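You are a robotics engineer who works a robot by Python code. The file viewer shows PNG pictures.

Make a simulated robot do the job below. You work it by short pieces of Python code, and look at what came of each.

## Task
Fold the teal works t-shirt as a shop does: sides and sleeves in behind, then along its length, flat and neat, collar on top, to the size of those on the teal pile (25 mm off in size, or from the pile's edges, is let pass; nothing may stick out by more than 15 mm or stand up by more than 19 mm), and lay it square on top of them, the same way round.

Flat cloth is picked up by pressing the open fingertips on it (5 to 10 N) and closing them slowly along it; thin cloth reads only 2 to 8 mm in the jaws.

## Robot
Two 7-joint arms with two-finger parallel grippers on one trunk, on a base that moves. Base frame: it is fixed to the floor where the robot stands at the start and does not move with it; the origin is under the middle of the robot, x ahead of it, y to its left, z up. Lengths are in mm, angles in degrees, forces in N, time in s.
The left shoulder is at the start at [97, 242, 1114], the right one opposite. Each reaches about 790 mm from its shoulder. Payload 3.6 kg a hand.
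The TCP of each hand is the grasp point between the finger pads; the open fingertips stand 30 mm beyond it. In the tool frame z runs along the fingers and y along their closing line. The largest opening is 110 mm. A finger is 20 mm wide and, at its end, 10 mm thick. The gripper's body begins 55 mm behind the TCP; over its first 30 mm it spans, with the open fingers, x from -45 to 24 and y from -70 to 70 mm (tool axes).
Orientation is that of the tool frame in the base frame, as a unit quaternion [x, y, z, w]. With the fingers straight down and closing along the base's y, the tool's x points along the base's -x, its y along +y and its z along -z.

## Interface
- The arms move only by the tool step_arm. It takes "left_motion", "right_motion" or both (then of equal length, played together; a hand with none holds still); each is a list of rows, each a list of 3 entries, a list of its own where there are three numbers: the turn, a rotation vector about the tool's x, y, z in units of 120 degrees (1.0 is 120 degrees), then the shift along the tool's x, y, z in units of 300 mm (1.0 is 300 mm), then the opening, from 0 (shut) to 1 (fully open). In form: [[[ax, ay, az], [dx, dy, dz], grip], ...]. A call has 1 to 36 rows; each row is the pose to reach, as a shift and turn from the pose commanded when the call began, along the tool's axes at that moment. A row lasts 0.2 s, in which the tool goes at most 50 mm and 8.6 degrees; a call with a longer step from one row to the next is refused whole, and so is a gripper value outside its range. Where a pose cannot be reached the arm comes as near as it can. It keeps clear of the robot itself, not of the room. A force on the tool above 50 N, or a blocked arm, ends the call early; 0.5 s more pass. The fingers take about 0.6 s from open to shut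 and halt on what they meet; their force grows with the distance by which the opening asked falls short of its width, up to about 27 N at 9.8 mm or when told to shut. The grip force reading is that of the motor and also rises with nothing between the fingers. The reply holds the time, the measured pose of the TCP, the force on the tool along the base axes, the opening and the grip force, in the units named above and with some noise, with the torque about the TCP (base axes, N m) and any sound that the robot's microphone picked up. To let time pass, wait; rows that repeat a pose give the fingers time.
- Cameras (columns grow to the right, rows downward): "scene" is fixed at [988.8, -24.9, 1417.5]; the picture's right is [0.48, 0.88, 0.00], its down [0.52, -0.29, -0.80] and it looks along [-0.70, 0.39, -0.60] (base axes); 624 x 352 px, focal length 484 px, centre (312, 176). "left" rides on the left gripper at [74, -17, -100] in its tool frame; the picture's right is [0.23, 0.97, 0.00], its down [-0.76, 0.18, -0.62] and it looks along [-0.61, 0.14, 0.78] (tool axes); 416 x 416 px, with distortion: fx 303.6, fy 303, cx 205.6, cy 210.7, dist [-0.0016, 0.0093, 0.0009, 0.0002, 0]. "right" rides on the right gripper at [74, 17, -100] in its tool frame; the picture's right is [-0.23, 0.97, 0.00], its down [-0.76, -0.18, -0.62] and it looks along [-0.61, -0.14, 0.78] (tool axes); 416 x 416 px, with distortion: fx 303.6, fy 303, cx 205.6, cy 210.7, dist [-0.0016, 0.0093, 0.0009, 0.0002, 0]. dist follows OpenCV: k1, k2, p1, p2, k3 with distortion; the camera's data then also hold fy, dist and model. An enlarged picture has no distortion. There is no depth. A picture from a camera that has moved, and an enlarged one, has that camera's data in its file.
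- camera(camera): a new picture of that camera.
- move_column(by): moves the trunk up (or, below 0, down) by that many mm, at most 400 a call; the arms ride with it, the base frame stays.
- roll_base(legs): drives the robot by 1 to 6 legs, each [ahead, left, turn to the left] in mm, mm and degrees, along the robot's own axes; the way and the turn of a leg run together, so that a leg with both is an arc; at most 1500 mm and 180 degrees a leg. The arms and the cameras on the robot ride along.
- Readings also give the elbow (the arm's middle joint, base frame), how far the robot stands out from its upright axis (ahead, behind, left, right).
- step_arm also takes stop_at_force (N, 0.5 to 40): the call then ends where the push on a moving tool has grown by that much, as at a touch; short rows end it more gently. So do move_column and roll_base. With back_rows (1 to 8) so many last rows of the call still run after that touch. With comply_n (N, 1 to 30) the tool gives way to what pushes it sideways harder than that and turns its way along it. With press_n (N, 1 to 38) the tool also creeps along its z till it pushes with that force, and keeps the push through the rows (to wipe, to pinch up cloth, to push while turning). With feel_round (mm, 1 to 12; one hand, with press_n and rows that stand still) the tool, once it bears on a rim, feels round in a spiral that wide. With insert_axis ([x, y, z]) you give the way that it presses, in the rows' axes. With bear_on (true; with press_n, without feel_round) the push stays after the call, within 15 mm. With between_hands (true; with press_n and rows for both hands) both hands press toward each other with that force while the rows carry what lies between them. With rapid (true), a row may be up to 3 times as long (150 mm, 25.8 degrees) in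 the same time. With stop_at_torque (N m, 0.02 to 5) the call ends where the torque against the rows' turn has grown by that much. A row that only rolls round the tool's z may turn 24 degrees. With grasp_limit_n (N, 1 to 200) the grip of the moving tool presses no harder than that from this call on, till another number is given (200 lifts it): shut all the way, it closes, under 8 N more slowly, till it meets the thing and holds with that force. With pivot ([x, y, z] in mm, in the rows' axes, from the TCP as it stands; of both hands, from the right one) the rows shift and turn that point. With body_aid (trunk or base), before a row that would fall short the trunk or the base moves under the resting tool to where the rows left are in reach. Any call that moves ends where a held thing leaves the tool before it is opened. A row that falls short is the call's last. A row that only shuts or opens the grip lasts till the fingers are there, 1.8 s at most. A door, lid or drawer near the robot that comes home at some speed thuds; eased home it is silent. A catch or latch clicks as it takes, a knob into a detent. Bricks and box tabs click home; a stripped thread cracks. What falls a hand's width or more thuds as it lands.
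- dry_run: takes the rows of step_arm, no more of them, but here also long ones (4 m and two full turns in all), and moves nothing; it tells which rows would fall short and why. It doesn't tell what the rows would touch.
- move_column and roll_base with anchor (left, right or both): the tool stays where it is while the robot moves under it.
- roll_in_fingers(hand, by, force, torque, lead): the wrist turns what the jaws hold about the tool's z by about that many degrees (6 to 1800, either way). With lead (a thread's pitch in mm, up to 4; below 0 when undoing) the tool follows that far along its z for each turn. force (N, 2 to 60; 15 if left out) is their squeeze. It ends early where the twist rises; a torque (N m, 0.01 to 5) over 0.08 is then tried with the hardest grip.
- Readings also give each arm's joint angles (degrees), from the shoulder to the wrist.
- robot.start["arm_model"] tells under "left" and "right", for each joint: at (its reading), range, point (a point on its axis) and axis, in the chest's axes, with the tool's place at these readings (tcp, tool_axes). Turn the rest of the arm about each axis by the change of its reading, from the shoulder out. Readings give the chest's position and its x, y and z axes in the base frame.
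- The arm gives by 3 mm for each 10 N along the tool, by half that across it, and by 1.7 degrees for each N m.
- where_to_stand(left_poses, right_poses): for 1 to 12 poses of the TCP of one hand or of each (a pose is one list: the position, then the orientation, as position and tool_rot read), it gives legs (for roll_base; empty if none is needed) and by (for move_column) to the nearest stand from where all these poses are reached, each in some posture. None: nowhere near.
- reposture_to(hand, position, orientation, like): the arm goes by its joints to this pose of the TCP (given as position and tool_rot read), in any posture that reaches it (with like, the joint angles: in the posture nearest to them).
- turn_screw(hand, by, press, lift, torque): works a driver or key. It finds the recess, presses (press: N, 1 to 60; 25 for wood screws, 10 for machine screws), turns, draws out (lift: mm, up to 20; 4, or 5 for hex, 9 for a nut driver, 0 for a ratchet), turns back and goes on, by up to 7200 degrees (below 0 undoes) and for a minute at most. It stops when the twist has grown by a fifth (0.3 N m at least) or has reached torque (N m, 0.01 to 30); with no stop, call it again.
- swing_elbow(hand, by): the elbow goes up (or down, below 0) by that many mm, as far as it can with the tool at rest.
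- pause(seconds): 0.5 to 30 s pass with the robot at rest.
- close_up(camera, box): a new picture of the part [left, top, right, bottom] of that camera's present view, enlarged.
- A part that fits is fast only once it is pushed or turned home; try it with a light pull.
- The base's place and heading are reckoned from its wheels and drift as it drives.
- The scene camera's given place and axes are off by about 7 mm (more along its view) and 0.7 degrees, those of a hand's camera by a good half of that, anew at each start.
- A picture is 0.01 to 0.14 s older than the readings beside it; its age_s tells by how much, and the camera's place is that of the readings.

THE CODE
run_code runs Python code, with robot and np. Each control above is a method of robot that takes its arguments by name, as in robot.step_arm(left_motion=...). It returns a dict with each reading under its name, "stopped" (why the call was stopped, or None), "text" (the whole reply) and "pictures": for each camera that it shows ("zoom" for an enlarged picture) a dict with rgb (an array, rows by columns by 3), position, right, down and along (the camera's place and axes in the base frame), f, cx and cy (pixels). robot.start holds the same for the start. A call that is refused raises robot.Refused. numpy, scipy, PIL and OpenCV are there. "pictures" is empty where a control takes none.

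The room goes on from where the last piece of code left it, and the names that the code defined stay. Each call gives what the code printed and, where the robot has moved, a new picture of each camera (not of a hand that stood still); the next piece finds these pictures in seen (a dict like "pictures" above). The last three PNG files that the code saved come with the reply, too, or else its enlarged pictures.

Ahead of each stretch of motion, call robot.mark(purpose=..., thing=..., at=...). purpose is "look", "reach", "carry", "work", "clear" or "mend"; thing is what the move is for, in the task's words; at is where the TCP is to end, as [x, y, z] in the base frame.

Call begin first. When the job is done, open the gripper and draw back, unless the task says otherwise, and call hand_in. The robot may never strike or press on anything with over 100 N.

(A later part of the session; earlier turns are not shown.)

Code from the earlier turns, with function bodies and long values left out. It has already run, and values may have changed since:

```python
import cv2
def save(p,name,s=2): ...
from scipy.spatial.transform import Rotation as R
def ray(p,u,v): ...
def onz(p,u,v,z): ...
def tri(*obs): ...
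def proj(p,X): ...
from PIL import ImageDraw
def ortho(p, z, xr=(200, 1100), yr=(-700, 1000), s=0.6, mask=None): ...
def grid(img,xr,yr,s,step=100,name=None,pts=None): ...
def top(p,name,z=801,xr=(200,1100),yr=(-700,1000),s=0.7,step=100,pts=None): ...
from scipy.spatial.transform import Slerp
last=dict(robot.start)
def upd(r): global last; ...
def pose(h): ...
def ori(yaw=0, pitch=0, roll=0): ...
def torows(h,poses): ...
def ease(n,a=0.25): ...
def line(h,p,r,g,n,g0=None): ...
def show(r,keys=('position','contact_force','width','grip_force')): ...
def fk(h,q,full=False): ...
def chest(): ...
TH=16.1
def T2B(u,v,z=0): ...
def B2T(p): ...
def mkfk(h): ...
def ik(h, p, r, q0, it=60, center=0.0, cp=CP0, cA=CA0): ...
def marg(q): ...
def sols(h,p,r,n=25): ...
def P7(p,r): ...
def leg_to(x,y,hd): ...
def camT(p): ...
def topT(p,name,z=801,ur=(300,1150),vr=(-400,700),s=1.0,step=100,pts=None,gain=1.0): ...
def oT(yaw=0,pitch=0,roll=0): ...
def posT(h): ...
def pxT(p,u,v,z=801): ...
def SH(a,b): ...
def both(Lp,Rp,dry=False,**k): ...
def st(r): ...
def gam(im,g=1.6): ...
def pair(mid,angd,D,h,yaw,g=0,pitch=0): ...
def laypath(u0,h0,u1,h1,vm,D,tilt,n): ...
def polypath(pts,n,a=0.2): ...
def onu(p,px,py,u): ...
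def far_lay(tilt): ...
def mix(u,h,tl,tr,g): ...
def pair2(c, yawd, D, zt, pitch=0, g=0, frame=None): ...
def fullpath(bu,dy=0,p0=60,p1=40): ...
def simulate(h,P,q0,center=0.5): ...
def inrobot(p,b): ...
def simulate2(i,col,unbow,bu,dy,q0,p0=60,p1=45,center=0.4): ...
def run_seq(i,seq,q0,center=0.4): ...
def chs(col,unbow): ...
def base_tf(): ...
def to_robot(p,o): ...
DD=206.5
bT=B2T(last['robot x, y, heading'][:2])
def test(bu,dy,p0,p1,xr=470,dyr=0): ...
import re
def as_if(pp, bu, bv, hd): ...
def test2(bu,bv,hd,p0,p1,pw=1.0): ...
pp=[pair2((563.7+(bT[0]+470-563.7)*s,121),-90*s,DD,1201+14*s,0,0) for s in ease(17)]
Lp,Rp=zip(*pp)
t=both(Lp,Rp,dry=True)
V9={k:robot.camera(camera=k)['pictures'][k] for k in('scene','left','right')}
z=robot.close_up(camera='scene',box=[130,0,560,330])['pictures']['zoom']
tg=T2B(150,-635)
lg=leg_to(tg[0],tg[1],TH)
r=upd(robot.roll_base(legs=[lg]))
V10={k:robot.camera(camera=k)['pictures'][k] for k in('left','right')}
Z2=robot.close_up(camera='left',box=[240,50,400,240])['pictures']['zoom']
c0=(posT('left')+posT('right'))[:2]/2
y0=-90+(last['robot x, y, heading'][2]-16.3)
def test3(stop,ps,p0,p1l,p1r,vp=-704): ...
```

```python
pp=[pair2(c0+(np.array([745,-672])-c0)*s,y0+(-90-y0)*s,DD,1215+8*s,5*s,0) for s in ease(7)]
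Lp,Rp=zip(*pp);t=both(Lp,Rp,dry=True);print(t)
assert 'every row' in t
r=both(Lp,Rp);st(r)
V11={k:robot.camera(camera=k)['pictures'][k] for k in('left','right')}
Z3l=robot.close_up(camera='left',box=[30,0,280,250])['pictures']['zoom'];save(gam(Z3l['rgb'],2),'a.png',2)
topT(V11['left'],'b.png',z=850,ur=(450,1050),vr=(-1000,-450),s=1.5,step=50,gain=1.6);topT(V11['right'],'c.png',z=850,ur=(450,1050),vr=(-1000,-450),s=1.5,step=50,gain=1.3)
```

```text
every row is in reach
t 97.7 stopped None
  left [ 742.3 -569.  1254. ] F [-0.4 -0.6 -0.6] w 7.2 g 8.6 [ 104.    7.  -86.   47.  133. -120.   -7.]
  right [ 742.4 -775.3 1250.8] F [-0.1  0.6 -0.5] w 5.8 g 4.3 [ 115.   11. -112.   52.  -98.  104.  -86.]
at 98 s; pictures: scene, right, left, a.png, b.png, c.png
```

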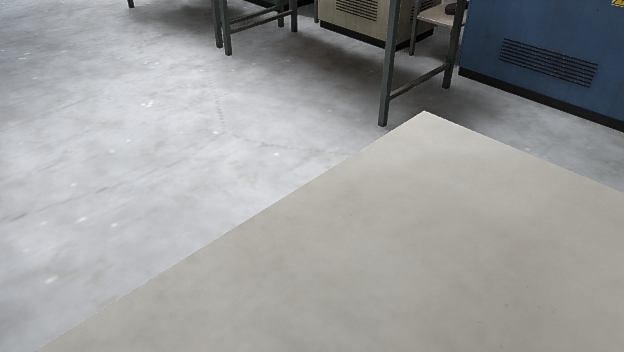

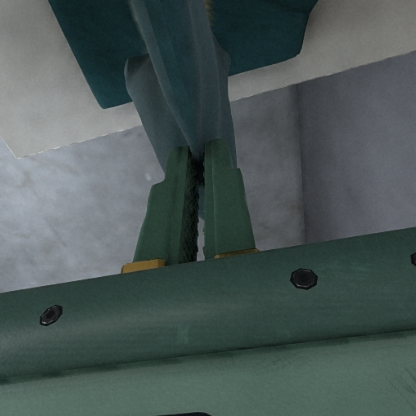

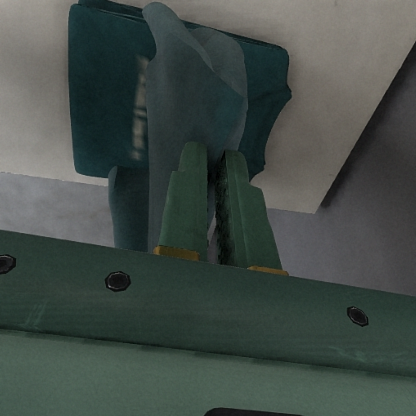

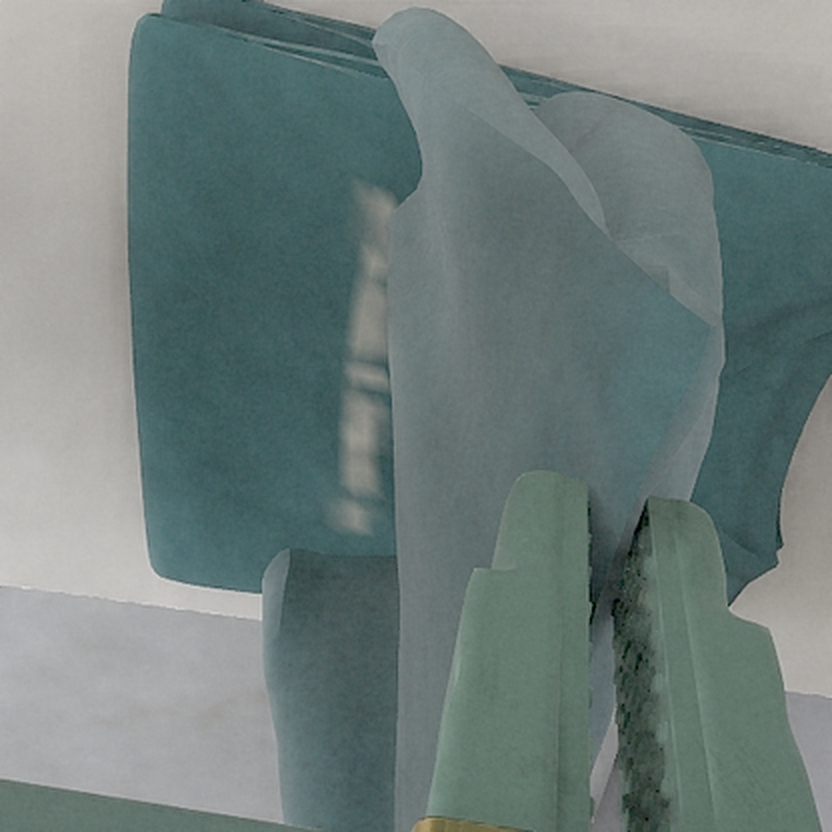

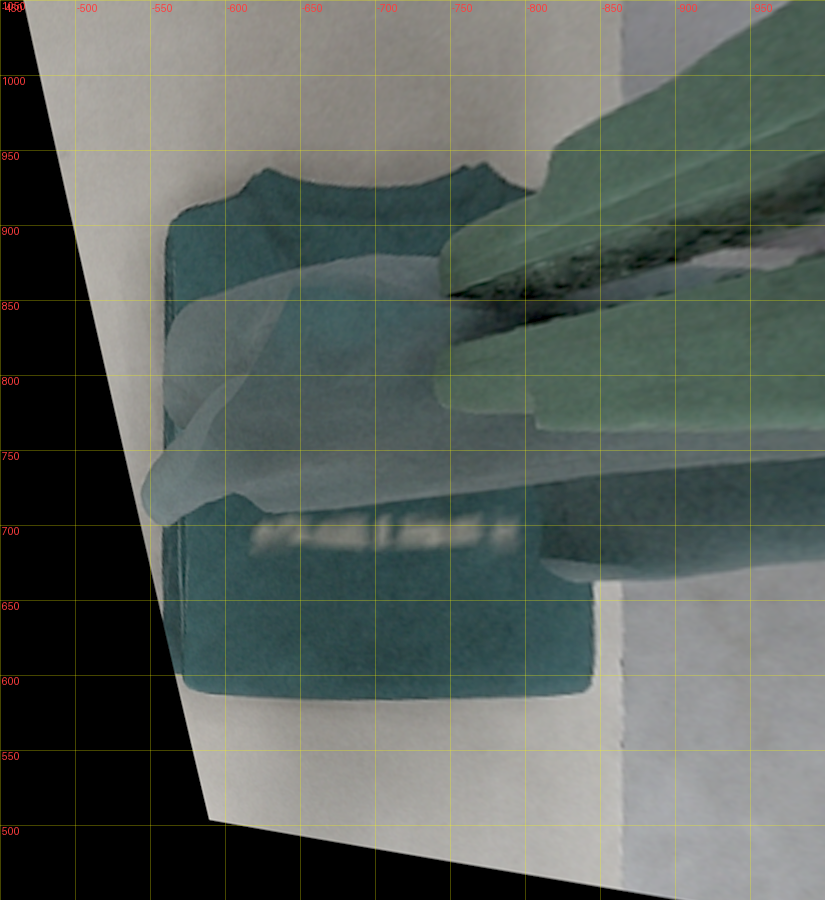

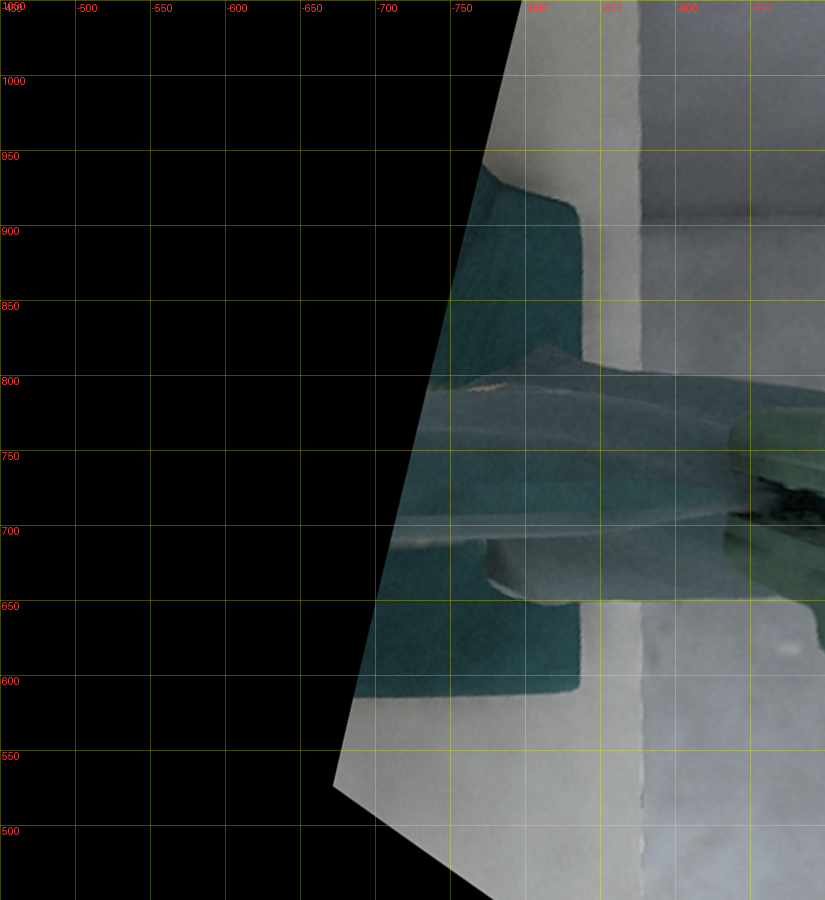

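```python
VP=-703;ZP=848
def lay_pts(us,p0,p1l,p1r,n=12):
    return [((us+(606-us)*s,VP),ZP+320-300*s,p1l+(p0-p1l)*(1-s)**1.3,p1r+(p0-p1r)*(1-s)**1.3) for s in np.linspace(0,1,n)]
q1=[(np.array([745,-672])+(np.array([905,VP])-[745,-672])*s,1223-8*s,5+55*s,5+55*s) for s in ease(10)]
def mk(q,g=0): return [pair2(c,-90,DD,z,a,g)[0] for c,z,a,b in q],[pair2(c,-90,DD,z,b,g)[1] for c,z,a,b in q]
print(both(*mk(q1),dry=True))
for us,p0 in((995,76),(985,72)):
    q=q1+[((905+(us-905)*s,VP),1215-47*s,60+(p0-60)*s,60+(p0-60)*s) for s in (0.33,0.66)]+lay_pts(us,p0,42,33)
    for h,Pp in zip(('left','right'),mk(q)):
        qq=np.array(last[h+'_joint angles']);errs=[]
        for k,(p,o,g) in enumerate(Pp):
            p,o=to_robot(p,o)
            if k<10: qq,e,el=ik(h,p,o,qq,it=20,center=0.3,cp=np.array([19.5,0,1322.8]),cA=R.from_euler('y',3.1,degrees=True).as_matrix())
            else: qq,e,el=ik(h,p,o,qq,it=40,center=0.3)
            errs.append(int(e))
            if k in(9,12): print('   ',k,qq.round(0))
        print(us,p0,h,errs,qq.round(0))
```

```text
every row is in reach
    9 [ 91.   7. -85.  54.  53. -66.  -9.]
    12 [109.   1. -76.  43.  42. -59. -16.]
995 76 left [0, 0, 0, 0, 0, 0, 0, 0, 0, 0, 0, 0, 0, 0, 0, 0, 0, 0, 0, 0, 0, 0, 0, 0] [  97.   21. -104.  132.   80. -123.   66.]
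    9 [ 103.   20. -110.   65. -144.   51.  -32.]
    12 [ 122.   16. -109.   56. -146.   45.  -30.]
995 76 right [0, 0, 0, 0, 0, 0, 0, 0, 0, 0, 0, 0, 0, 0, 0, 0, 0, 0, 0, 0, 0, 0, 0, 0] [ 117.   39. -120.  139. -159.   90.   -8.]
    9 [ 91.   7. -85.  54.  53. -66.  -9.]
    12 [110.   2. -75.  45.  48. -64. -18.]
985 72 left [0, 0, 0, 0, 0, 0, 0, 0, 0, 0, 0, 0, 0, 0, 0, 0, 0, 0, 0, 0, 0, 0, 0, 0] [  98.   20. -104.  132.   80. -122.   66.]
    9 [ 103.   20. -110.   65. -144.   51.  -32.]
    12 [ 123.   17. -108.   57. -140.   48.  -37.]
985 72 right [0, 0, 0, 0, 0, 0, 0, 0, 0, 0, 0, 0, 0, 0, 0, 0, 0, 0, 0, 0, 0, 0, 0, 0] [ 117.   39. -120.  139. -159.   90.   -8.]
at 100 s; pictures: scene
```

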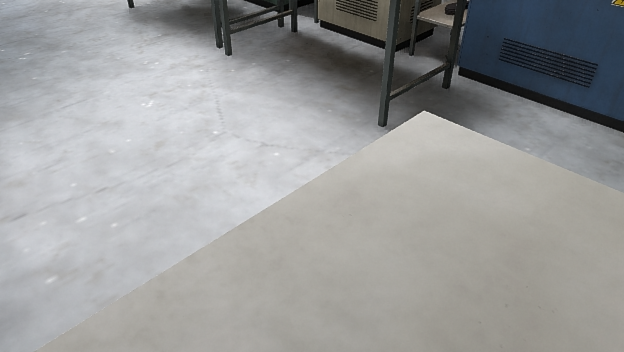

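```python
print('table edge',pxT(V10['left'],47,0),pxT(V10['left'],62,186),pxT(V10['right'],107,146))
robot.mark(purpose='carry',thing='teal t-shirt onto the teal pile',at=T2B(590,-600,890).round().tolist())
q1=[(np.array([745,-672])+(np.array([905,VP])-[745,-672])*s,1223-3*s,5+55*s,5+55*s) for s in ease(12)]
r=both(*mk(q1));st(r)
if r['stopped'] is None and min(last['left_width'],last['right_width'])>4:
    r=upd(robot.move_column(by=-205,anchor='both'));st(r);print(r['chest position'],r['trunk travel left (down, up)'])
```

```text
table edge [ 379.  -556.8  801. ] [ 375.5 -897.   801. ] [ 379.2 -894.7  801. ]
t 103.2 stopped None
  left [ 878.5 -600.5 1237.7] F [-0.4 -0.9 -0.4] w 6.5 g 5.9 [ 97.   6. -95.  56.  59. -63.  -4.]
  right [ 879.2 -806.2 1234.6] F [ 0.   0.5 -0.3] w 5.4 g 4.0 [ 104.   21. -110.   66. -144.   50.  -32.]
t 107.0 stopped None
  left [ 878.2 -600.2 1238.2] F [-0.3 -1.  -0.6] w 6.5 g 6.5 [123.   8. -82.  60.  80. -87. -10.]
  right [ 878.6 -806.3 1236.4] F [ 0.   0.4 -0.3] w 5.4 g 4.1 [ 135.   23. -104.   70. -127.   68.  -54.]
[396.6, -559.1, 1119.5] [-231.0, 532.0]
at 107 s; pictures: scene, right, left
```

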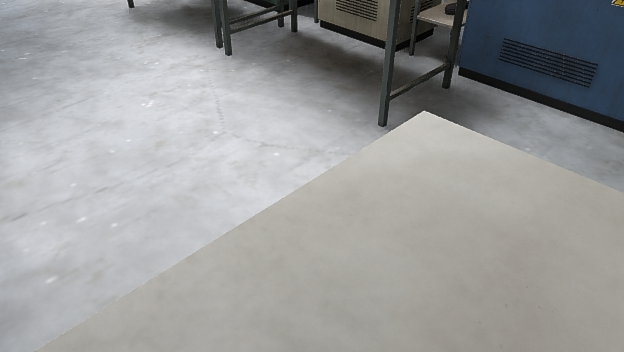

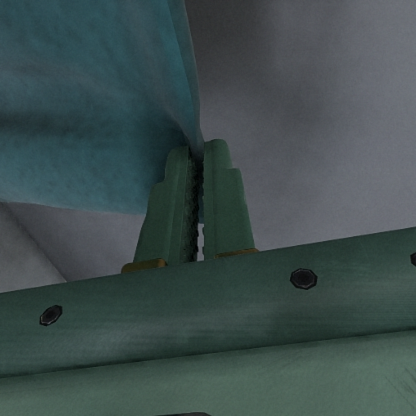

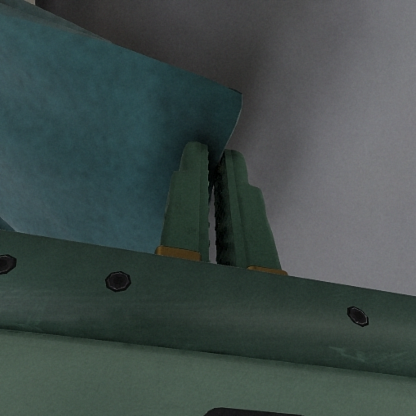

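```python
a=robot.close_up(camera='left',box=[150,80,280,210])['pictures']['zoom'];b=robot.close_up(camera='right',box=[135,90,265,220])['pictures']['zoom']
save(np.hstack([gam(a['rgb'],2),gam(b['rgb'],2)]),'c.png',1.5)
def laydown(us,p0,p1l,p1r,uend=612,zend=ZP+26):
    q=[((905+(us-905)*s,VP),1220-50*s**2.2,60+(p0-60)*s,60+(p0-60)*s) for s in ease(6,0.3)]
    q+=[((us+(uend-us)*s,VP),1170+(zend-1170)*s,p1l+(p0-p1l)*(1-s)**1.3,p1r+(p0-p1r)*(1-s)**1.3) for s in ease(24,0.15)]
    return q
for a in((995,72,40,33),(995,66,38,30),(995,72,45,38)):
    print(a,both(*mk(laydown(*a,uend=600,zend=ZP+12)),dry=True))
```

```text
(995, 72, 40, 33) every row is in reach
(995, 66, 38, 30) every row is in reach
(995, 72, 45, 38) every row is in reach
at 108 s; pictures: scene, c.png
```

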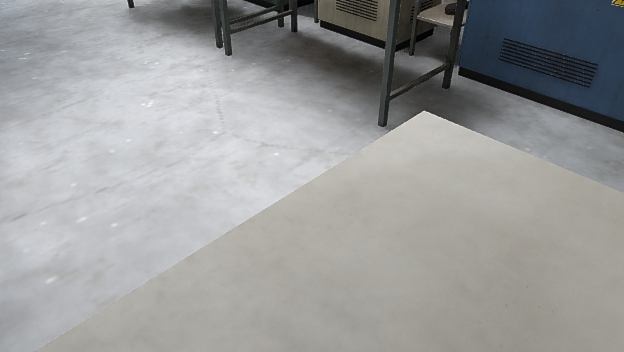

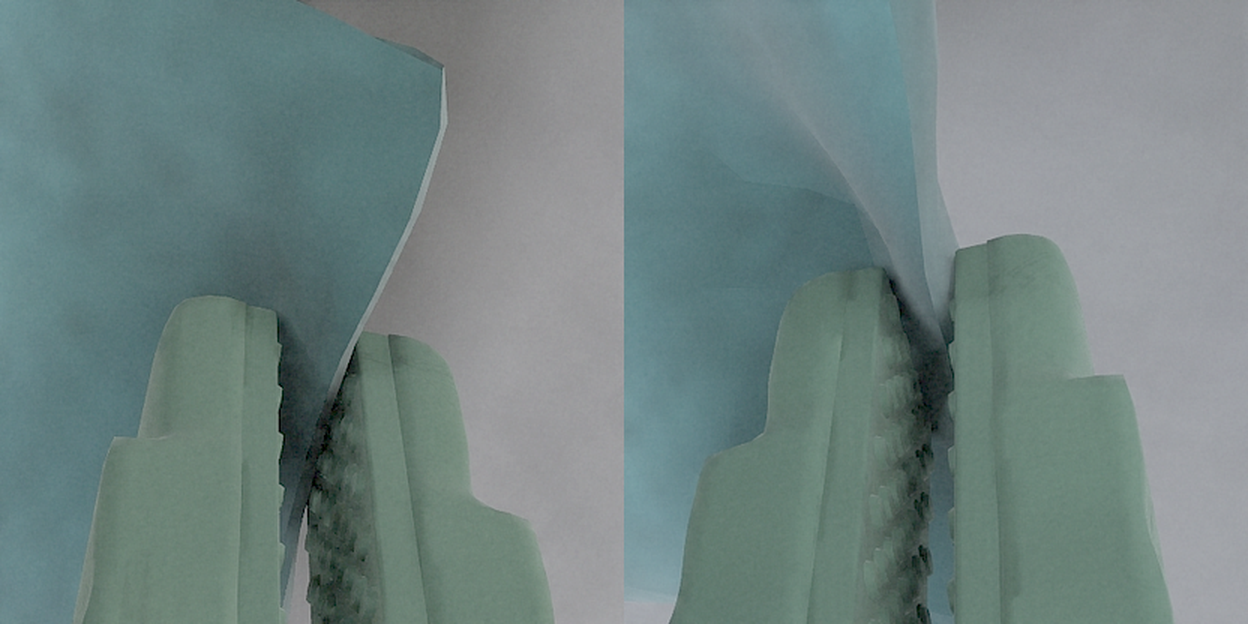

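```python
q=laydown(995,66,42,37,uend=616,zend=ZP+28);t=both(*mk(q),dry=True);print(t)
assert 'every row' in t
robot.mark(purpose='carry',thing='teal t-shirt onto the teal pile',at=T2B(583,-600,885).round().tolist())
r=both(*mk(q));st(r)
V12={k:robot.camera(camera=k)['pictures'][k] for k in('left','right')}
save(np.hstack([gam(V12['left']['rgb'],1.9),gam(V12['right']['rgb'],1.7)]),'a.png',1.5)
topT(V12['left'],'b.png',z=850,ur=(450,1050),vr=(-1000,-450),s=1.5,step=50,gain=1.6);topT(V12['right'],'c.png',z=850,ur=(450,1050),vr=(-1000,-450),s=1.5,step=50,gain=1.3)
```

```text
every row is in reach
t 114.5 stopped None
  left [ 595.5 -600.1  899.3] F [ 0.3 -0.4  0.7] w 6.1 g 6.3 [ 104.   19. -107.  131.   81. -116.   65.]
  right [ 598.8 -805.6  897.7] F [1.3 0.1 2.1] w 4.0 g 27.0 [ 119.   39. -123.  140. -164.   90.   -5.]
at 115 s; pictures: scene, right, left, a.png, b.png, c.png
```

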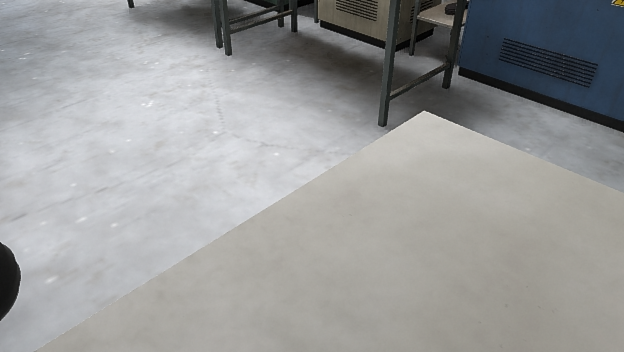

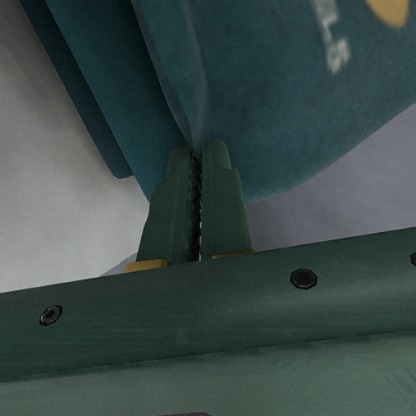

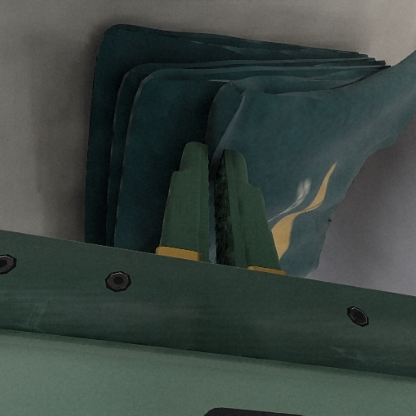

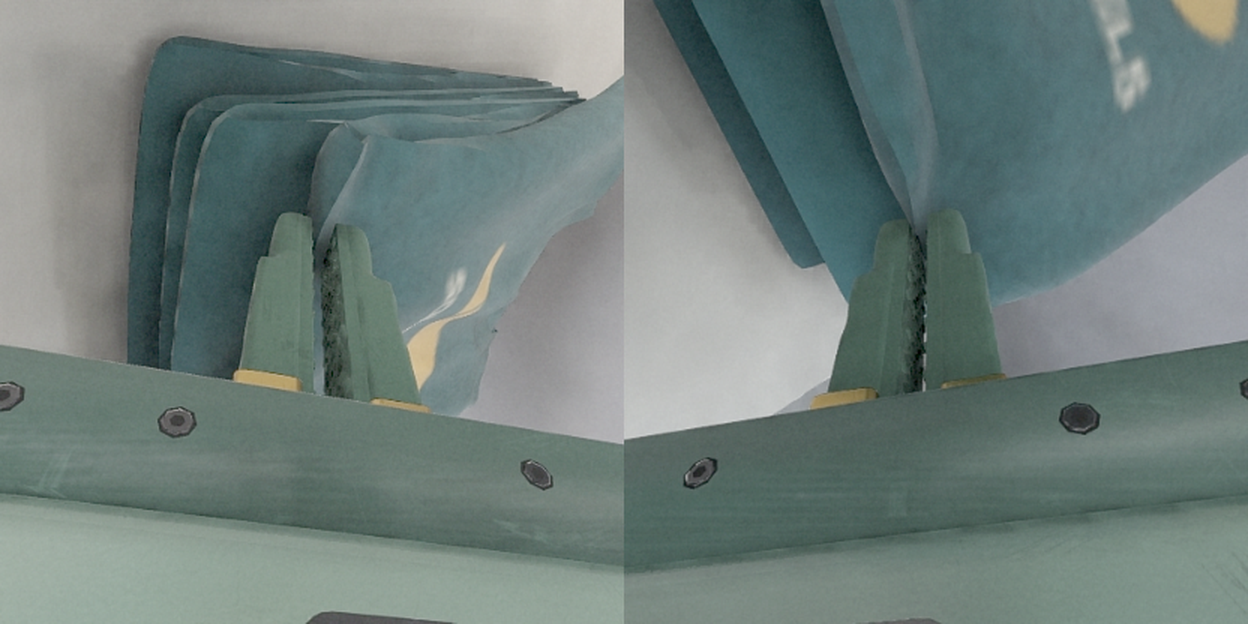

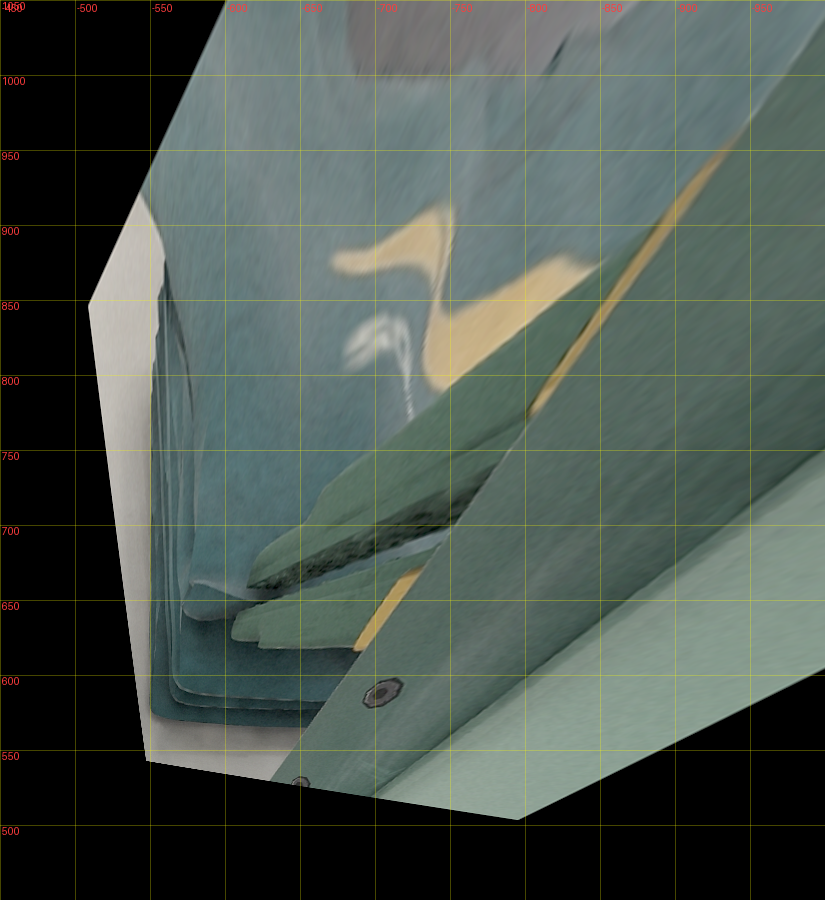

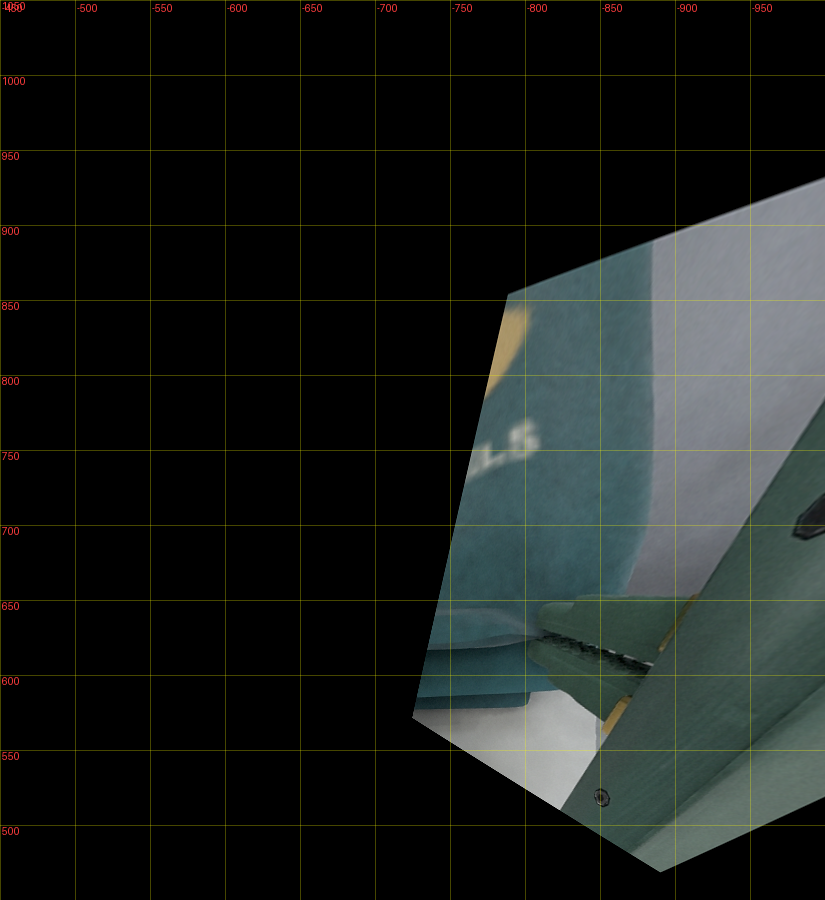

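```python
a=robot.close_up(camera='left',box=[186,30,416,290])['pictures']['zoom'];b=robot.close_up(camera='right',box=[100,0,416,260])['pictures']['zoom']
save(gam(a['rgb'],2.1),'a.png',2.2);save(gam(b['rgb'],1.9),'b.png',2.2)
print(camT(V12['left'])['position'],camT(V12['right'])['position'])
```

```text
[ 514.83370962 -527.77053863  962.6       ] [ 551.76671124 -732.64807129  988.5       ]
at 117 s; pictures: a.png, b.png
```

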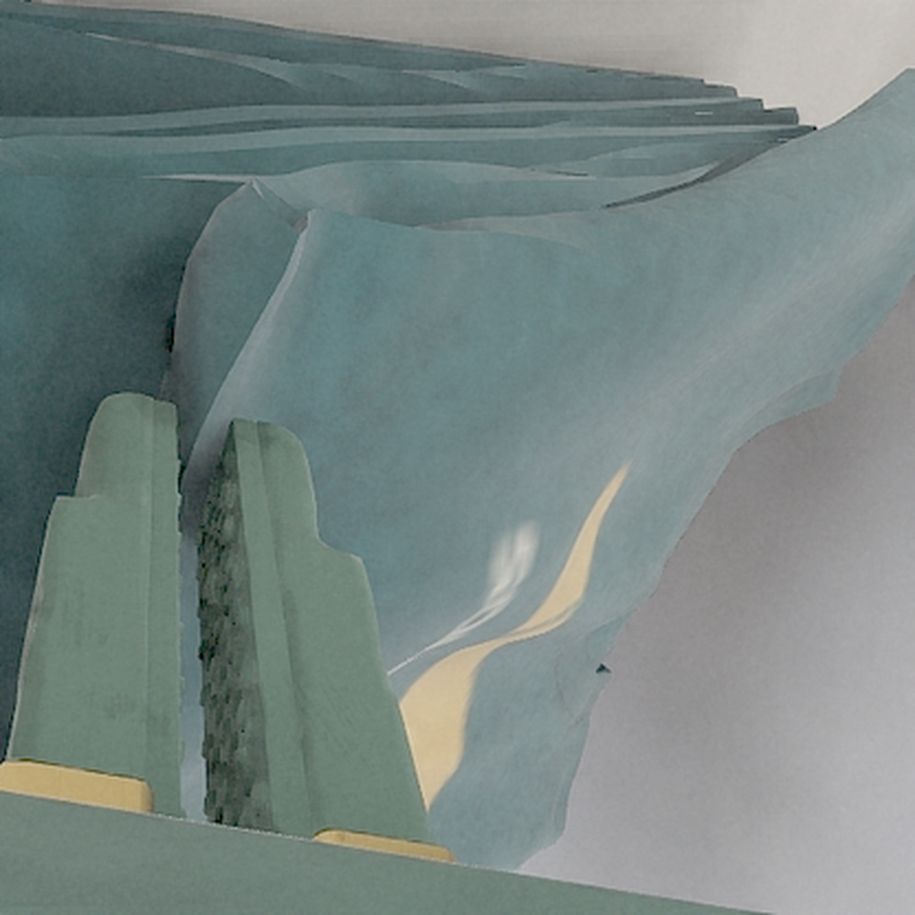

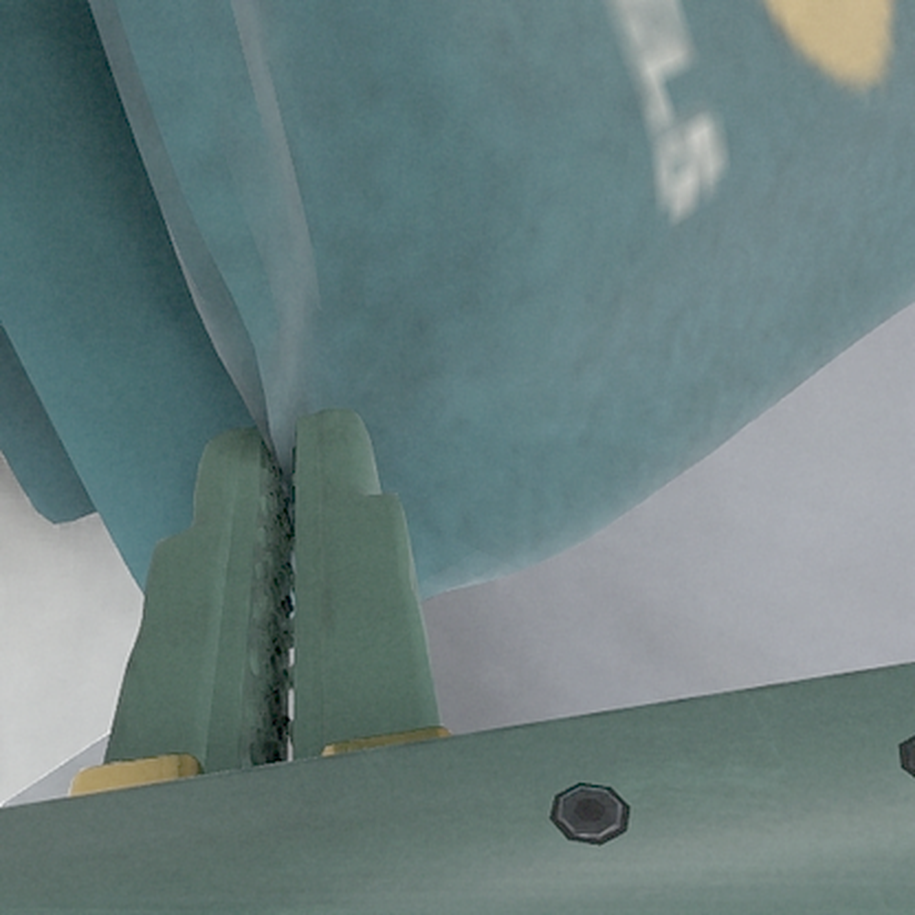

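```python
def rel(u,z,g,pl=42,pr=36): return pair2((u,VP),-90,DD,z,pl,g)[0],pair2((u,VP),-90,DD,z,pr,g)[1]
pp=[rel(609,871,0),rel(602,867,0),rel(599,866,0),rel(599,866,0.2),rel(594,872,0.24,41,34),rel(584,888,0.28,38,31),rel(575,915,0.35,34,27)]
Lp,Rp=map(list,zip(*pp))
def tail(P,p,o,g,n):
    p0,r0,g0=P[-1];sl=Slerp([0,1],R.concatenate([r0,o]))
    for s in np.linspace(0,1,n+1)[1:]:
        s=s*(1.15-0.15*s*s);s=min(s,1)
        P.append((p0+(p-p0)*s,sl(s),g0+(g-g0)*s))
tail(Lp,T2B(580,-620,1130),oT(0,8),1,15);tail(Rp,T2B(580,-800,1130),oT(0,8),1,15)
t=both(Lp,Rp,dry=True);print(t)
```

```text
every row is in reach
at 120 s; pictures: scene
```

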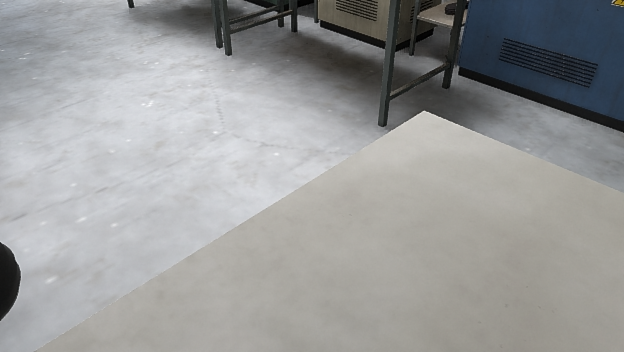

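```python
Lp,Rp=map(list,zip(*pp))
tail(Lp,T2B(580,-603,1130),oT(0,8),1,15);tail(Rp,T2B(580,-808,1130),oT(0,8),1,15)
t=both(Lp,Rp,dry=True);print(t);assert 'every row' in t
r=both(Lp[:3],Rp[:3]);st(r)
robot.mark(purpose='clear',thing='teal t-shirt',at=Lp[-1][0].round().tolist())
r=both(Lp[3:],Rp[3:]);st(r)
V13={k:robot.camera(camera=k)['pictures'][k] for k in('left','right')}
save(np.hstack([gam(V13['left']['rgb'],1.9),gam(V13['right']['rgb'],1.7)]),'a.png',1.5)
topT(V13['left'],'b.png',z=865,ur=(520,1020),vr=(-950,-450),s=1.8,step=50,gain=1.8);topT(V13['right'],'c.png',z=865,ur=(520,1020),vr=(-950,-450),s=1.8,step=50,gain=1.6)
```

```text
every row is in reach
t 123.2 stopped None
  left [ 579.6 -599.5  890.9] F [ 1.9 -0.7  3.3] w 7.6 g 9.2 [ 103.   18. -110.  133.   80. -119.   71.]
  right [ 582.8 -805.9  891.7] F [ 4.5 -0.2  8.7] w 5.0 g 27.5 [ 121.   36. -127.  142. -165.   90.    0.]
t 127.6 stopped None
  left [ 581.3 -603.6 1129. ] F [-0.2  0.1  0.1] w 110.2 g 0.0 [ 144.   21. -100.  103.  154. -105.  112.]
  right [ 581.4 -808.1 1127. ] F [ 0.   0.1 -0.1] w 110.2 g 0.0 [ 153.   38. -112.  113.  -88.  102. -146.]
at 128 s; pictures: scene, right, left, a.png, b.png, c.png
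```

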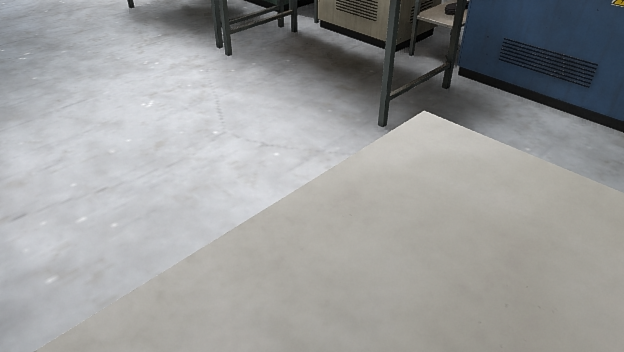

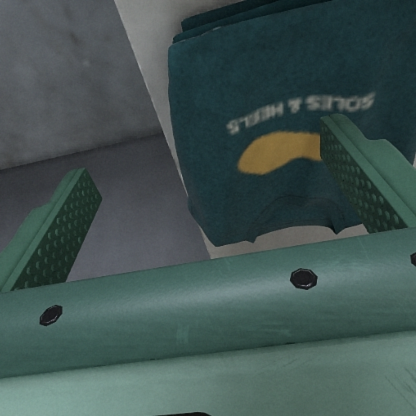

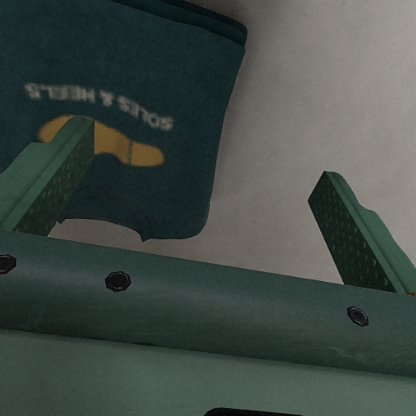

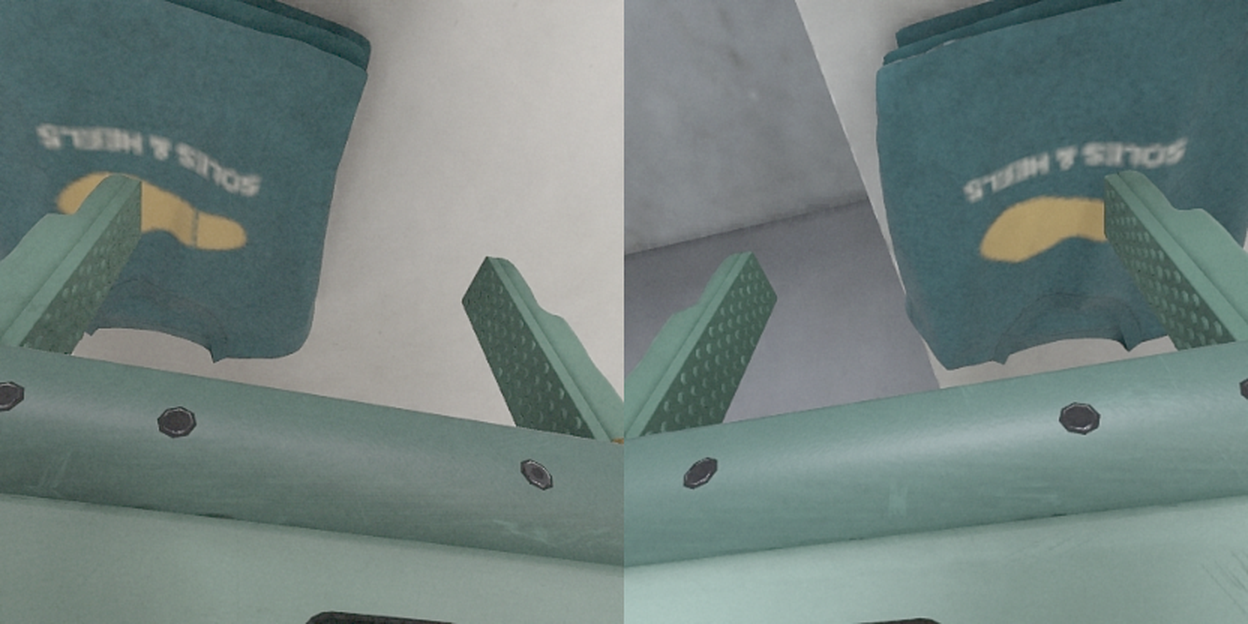

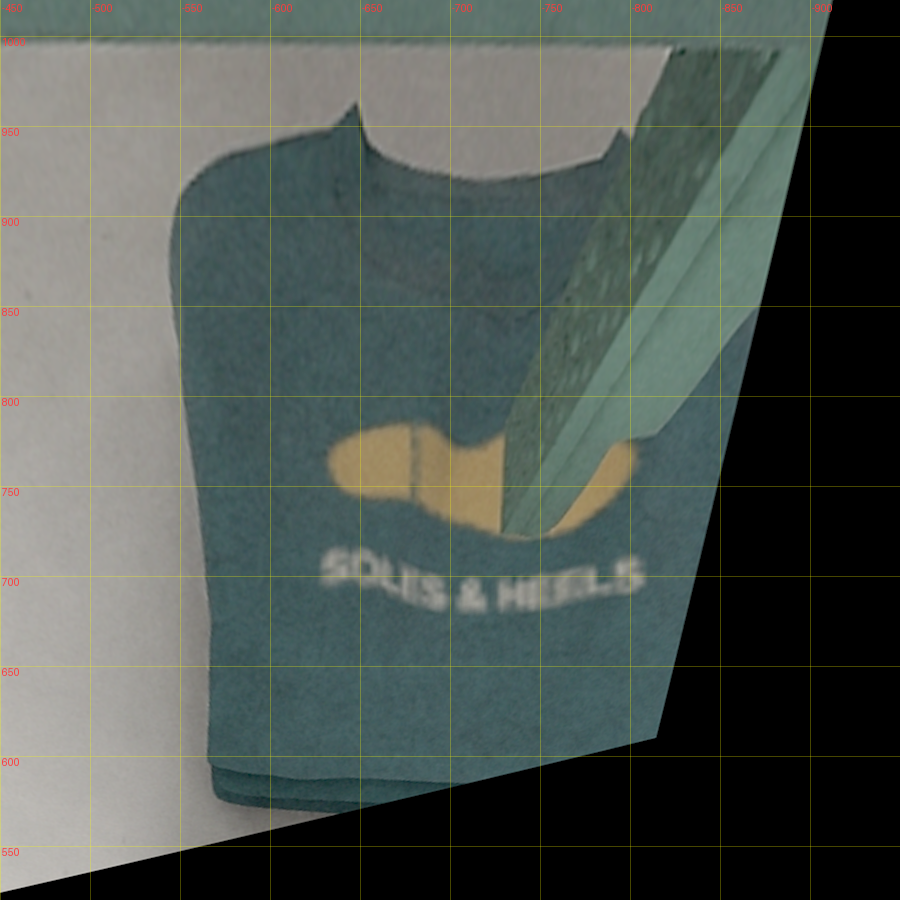

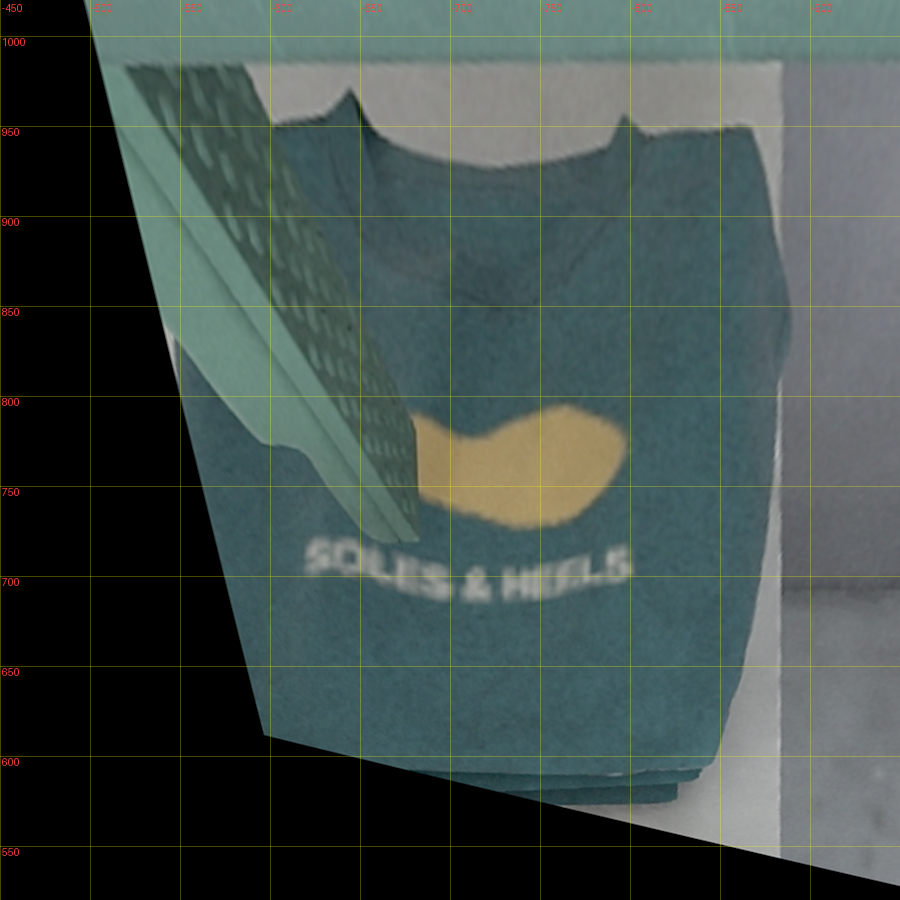

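```python
def tiles(cam,boxes): return [robot.close_up(camera=cam,box=b)['pictures']['zoom'] for b in boxes]
TL=tiles('left',[[0,0,140,140],[120,0,260,140],[0,120,140,260],[120,120,260,260]])
TR=tiles('right',[[155,0,295,140],[276,0,416,140],[155,120,295,260],[276,120,416,260]])
def mosaic(Ts,z,ur,vr,s):
    acc=0;w=0
    for p in Ts:
        q=camT(p);im=ortho(q,z,ur,vr,s).astype(np.float32);q1=dict(q);m=np.zeros(p['rgb'].shape,np.uint8);m[4:-4,4:-4]=255;q1['rgb']=m
        k=(ortho(q1,z,ur,vr,s)[...,:1]>250).astype(np.float32);acc=acc+im*k;w=w+k
    return acc/np.maximum(w,1e-6),(w[...,0]>0)
ur=(550,1000);vr=(-920,-510)
for nm,Ts in(('a.png',TL),('b.png',TR)):
    im,m=mosaic(Ts,875,ur,vr,2.2);grid(gam(im.astype(np.uint8),1.9),ur,vr,2.2,50,nm)
from scipy.ndimage import gaussian_filter as gf
def sweep(TA,TB,zs,ur,vr,s=1.0,du=0,win=7):
    sc=[]
    for z in zs:
        a,ma=mosaic(TA,z,ur,vr,s);b,mb=mosaic(TB,z,(ur[0]+du,ur[1]+du),vr,s)
        f=lambda x:(lambda g:gf(g,0.9)-gf(g,4))(np.log(x.sum(2)+10))
        a=f(a);b=f(b);n=gf(a*b,win)/np.sqrt(gf(a*a,win)*gf(b*b,win)+1e-12);sc.append(n*(ma&mb))
    return np.array(sc)
for du in(0,3,5,7,9):
    sc=sweep(TL,TR,np.arange(850,905,4),(600,930),(-820,-600),du=du);print(du,sc.max(0).mean().round(3))
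```

```text
0 0.247
3 0.341
5 0.47
7 0.513
9 0.372
at 128 s; pictures: a.png, b.png
```

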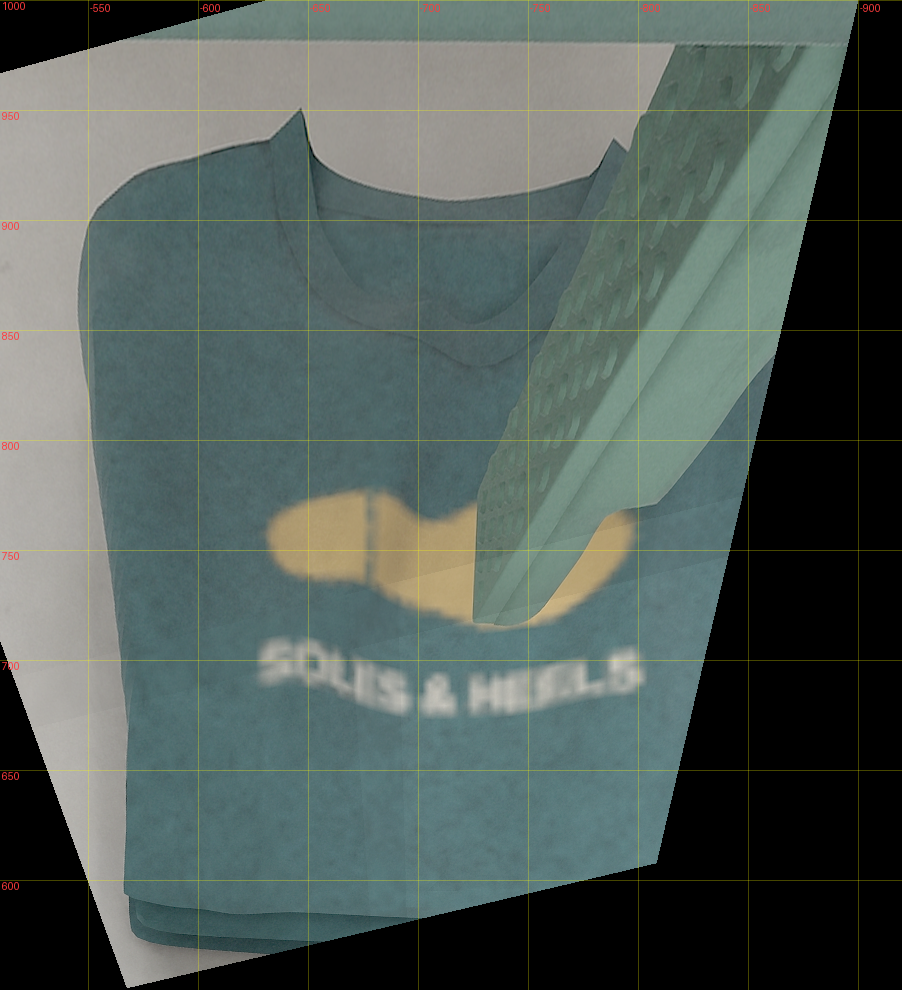

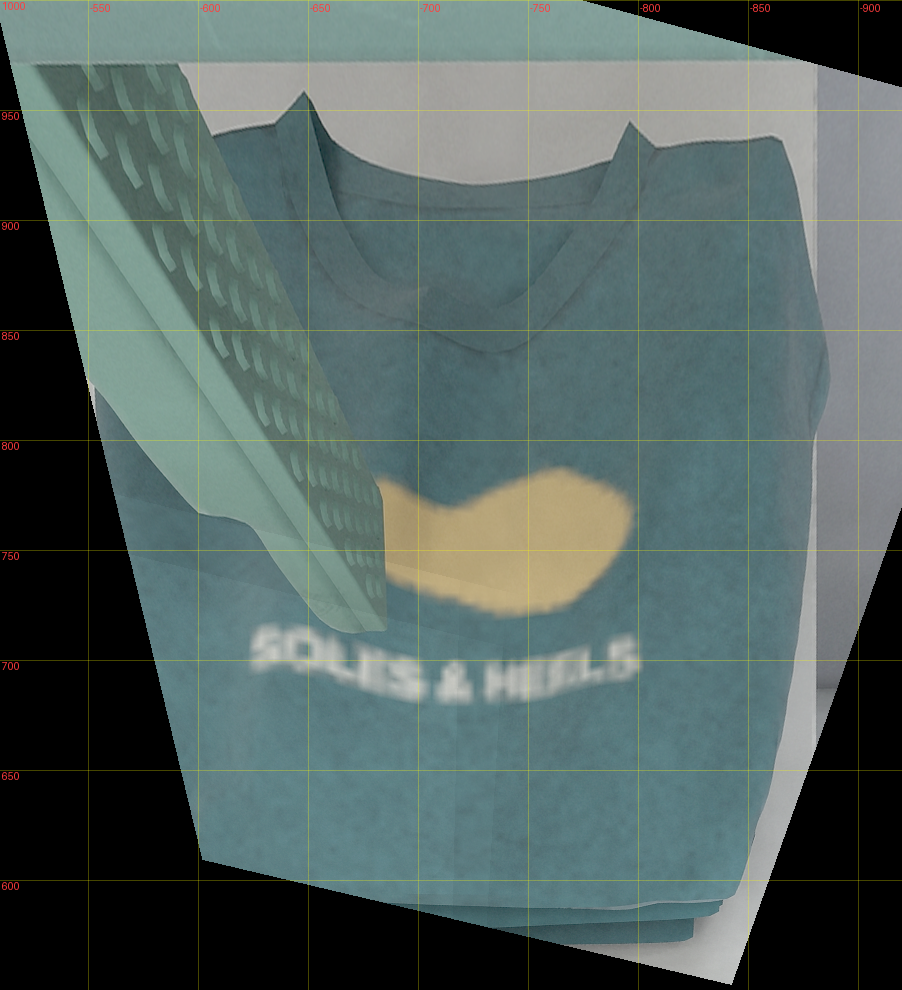

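```python
def hmap(TA,TB,du,name,zs=np.arange(840,920,2.),ur=(570,970),vr=(-900,-530),lo=850,hi=900,thr=0.4):
    sc=sweep(TA,TB,zs,ur,vr,du=du,win=6);Hh=zs[sc.argmax(0)];ok=sc.max(0)>thr
    col=cv2.applyColorMap(np.clip((Hh-lo)/(hi-lo)*255,0,255).astype(np.uint8),cv2.COLORMAP_JET)[...,::-1].copy();col[~ok]=0
    col=cv2.resize(col,None,fx=2.4,fy=2.4,interpolation=cv2.INTER_NEAREST);im=grid(col,ur,vr,2.4,50);d=ImageDraw.Draw(im)
    for i in range(10,Hh.shape[0],20):
        for j in range(10,Hh.shape[1],20):
            if ok[i,j]:d.text((j*2.4-9,i*2.4-5),str(int(Hh[i,j])),fill=(0,0,0))
    im.save(name);return Hh,ok
Hh,ok=hmap(TL,TR,6.3,'a.png')
```

```text
at 128 s; pictures: a.png
```

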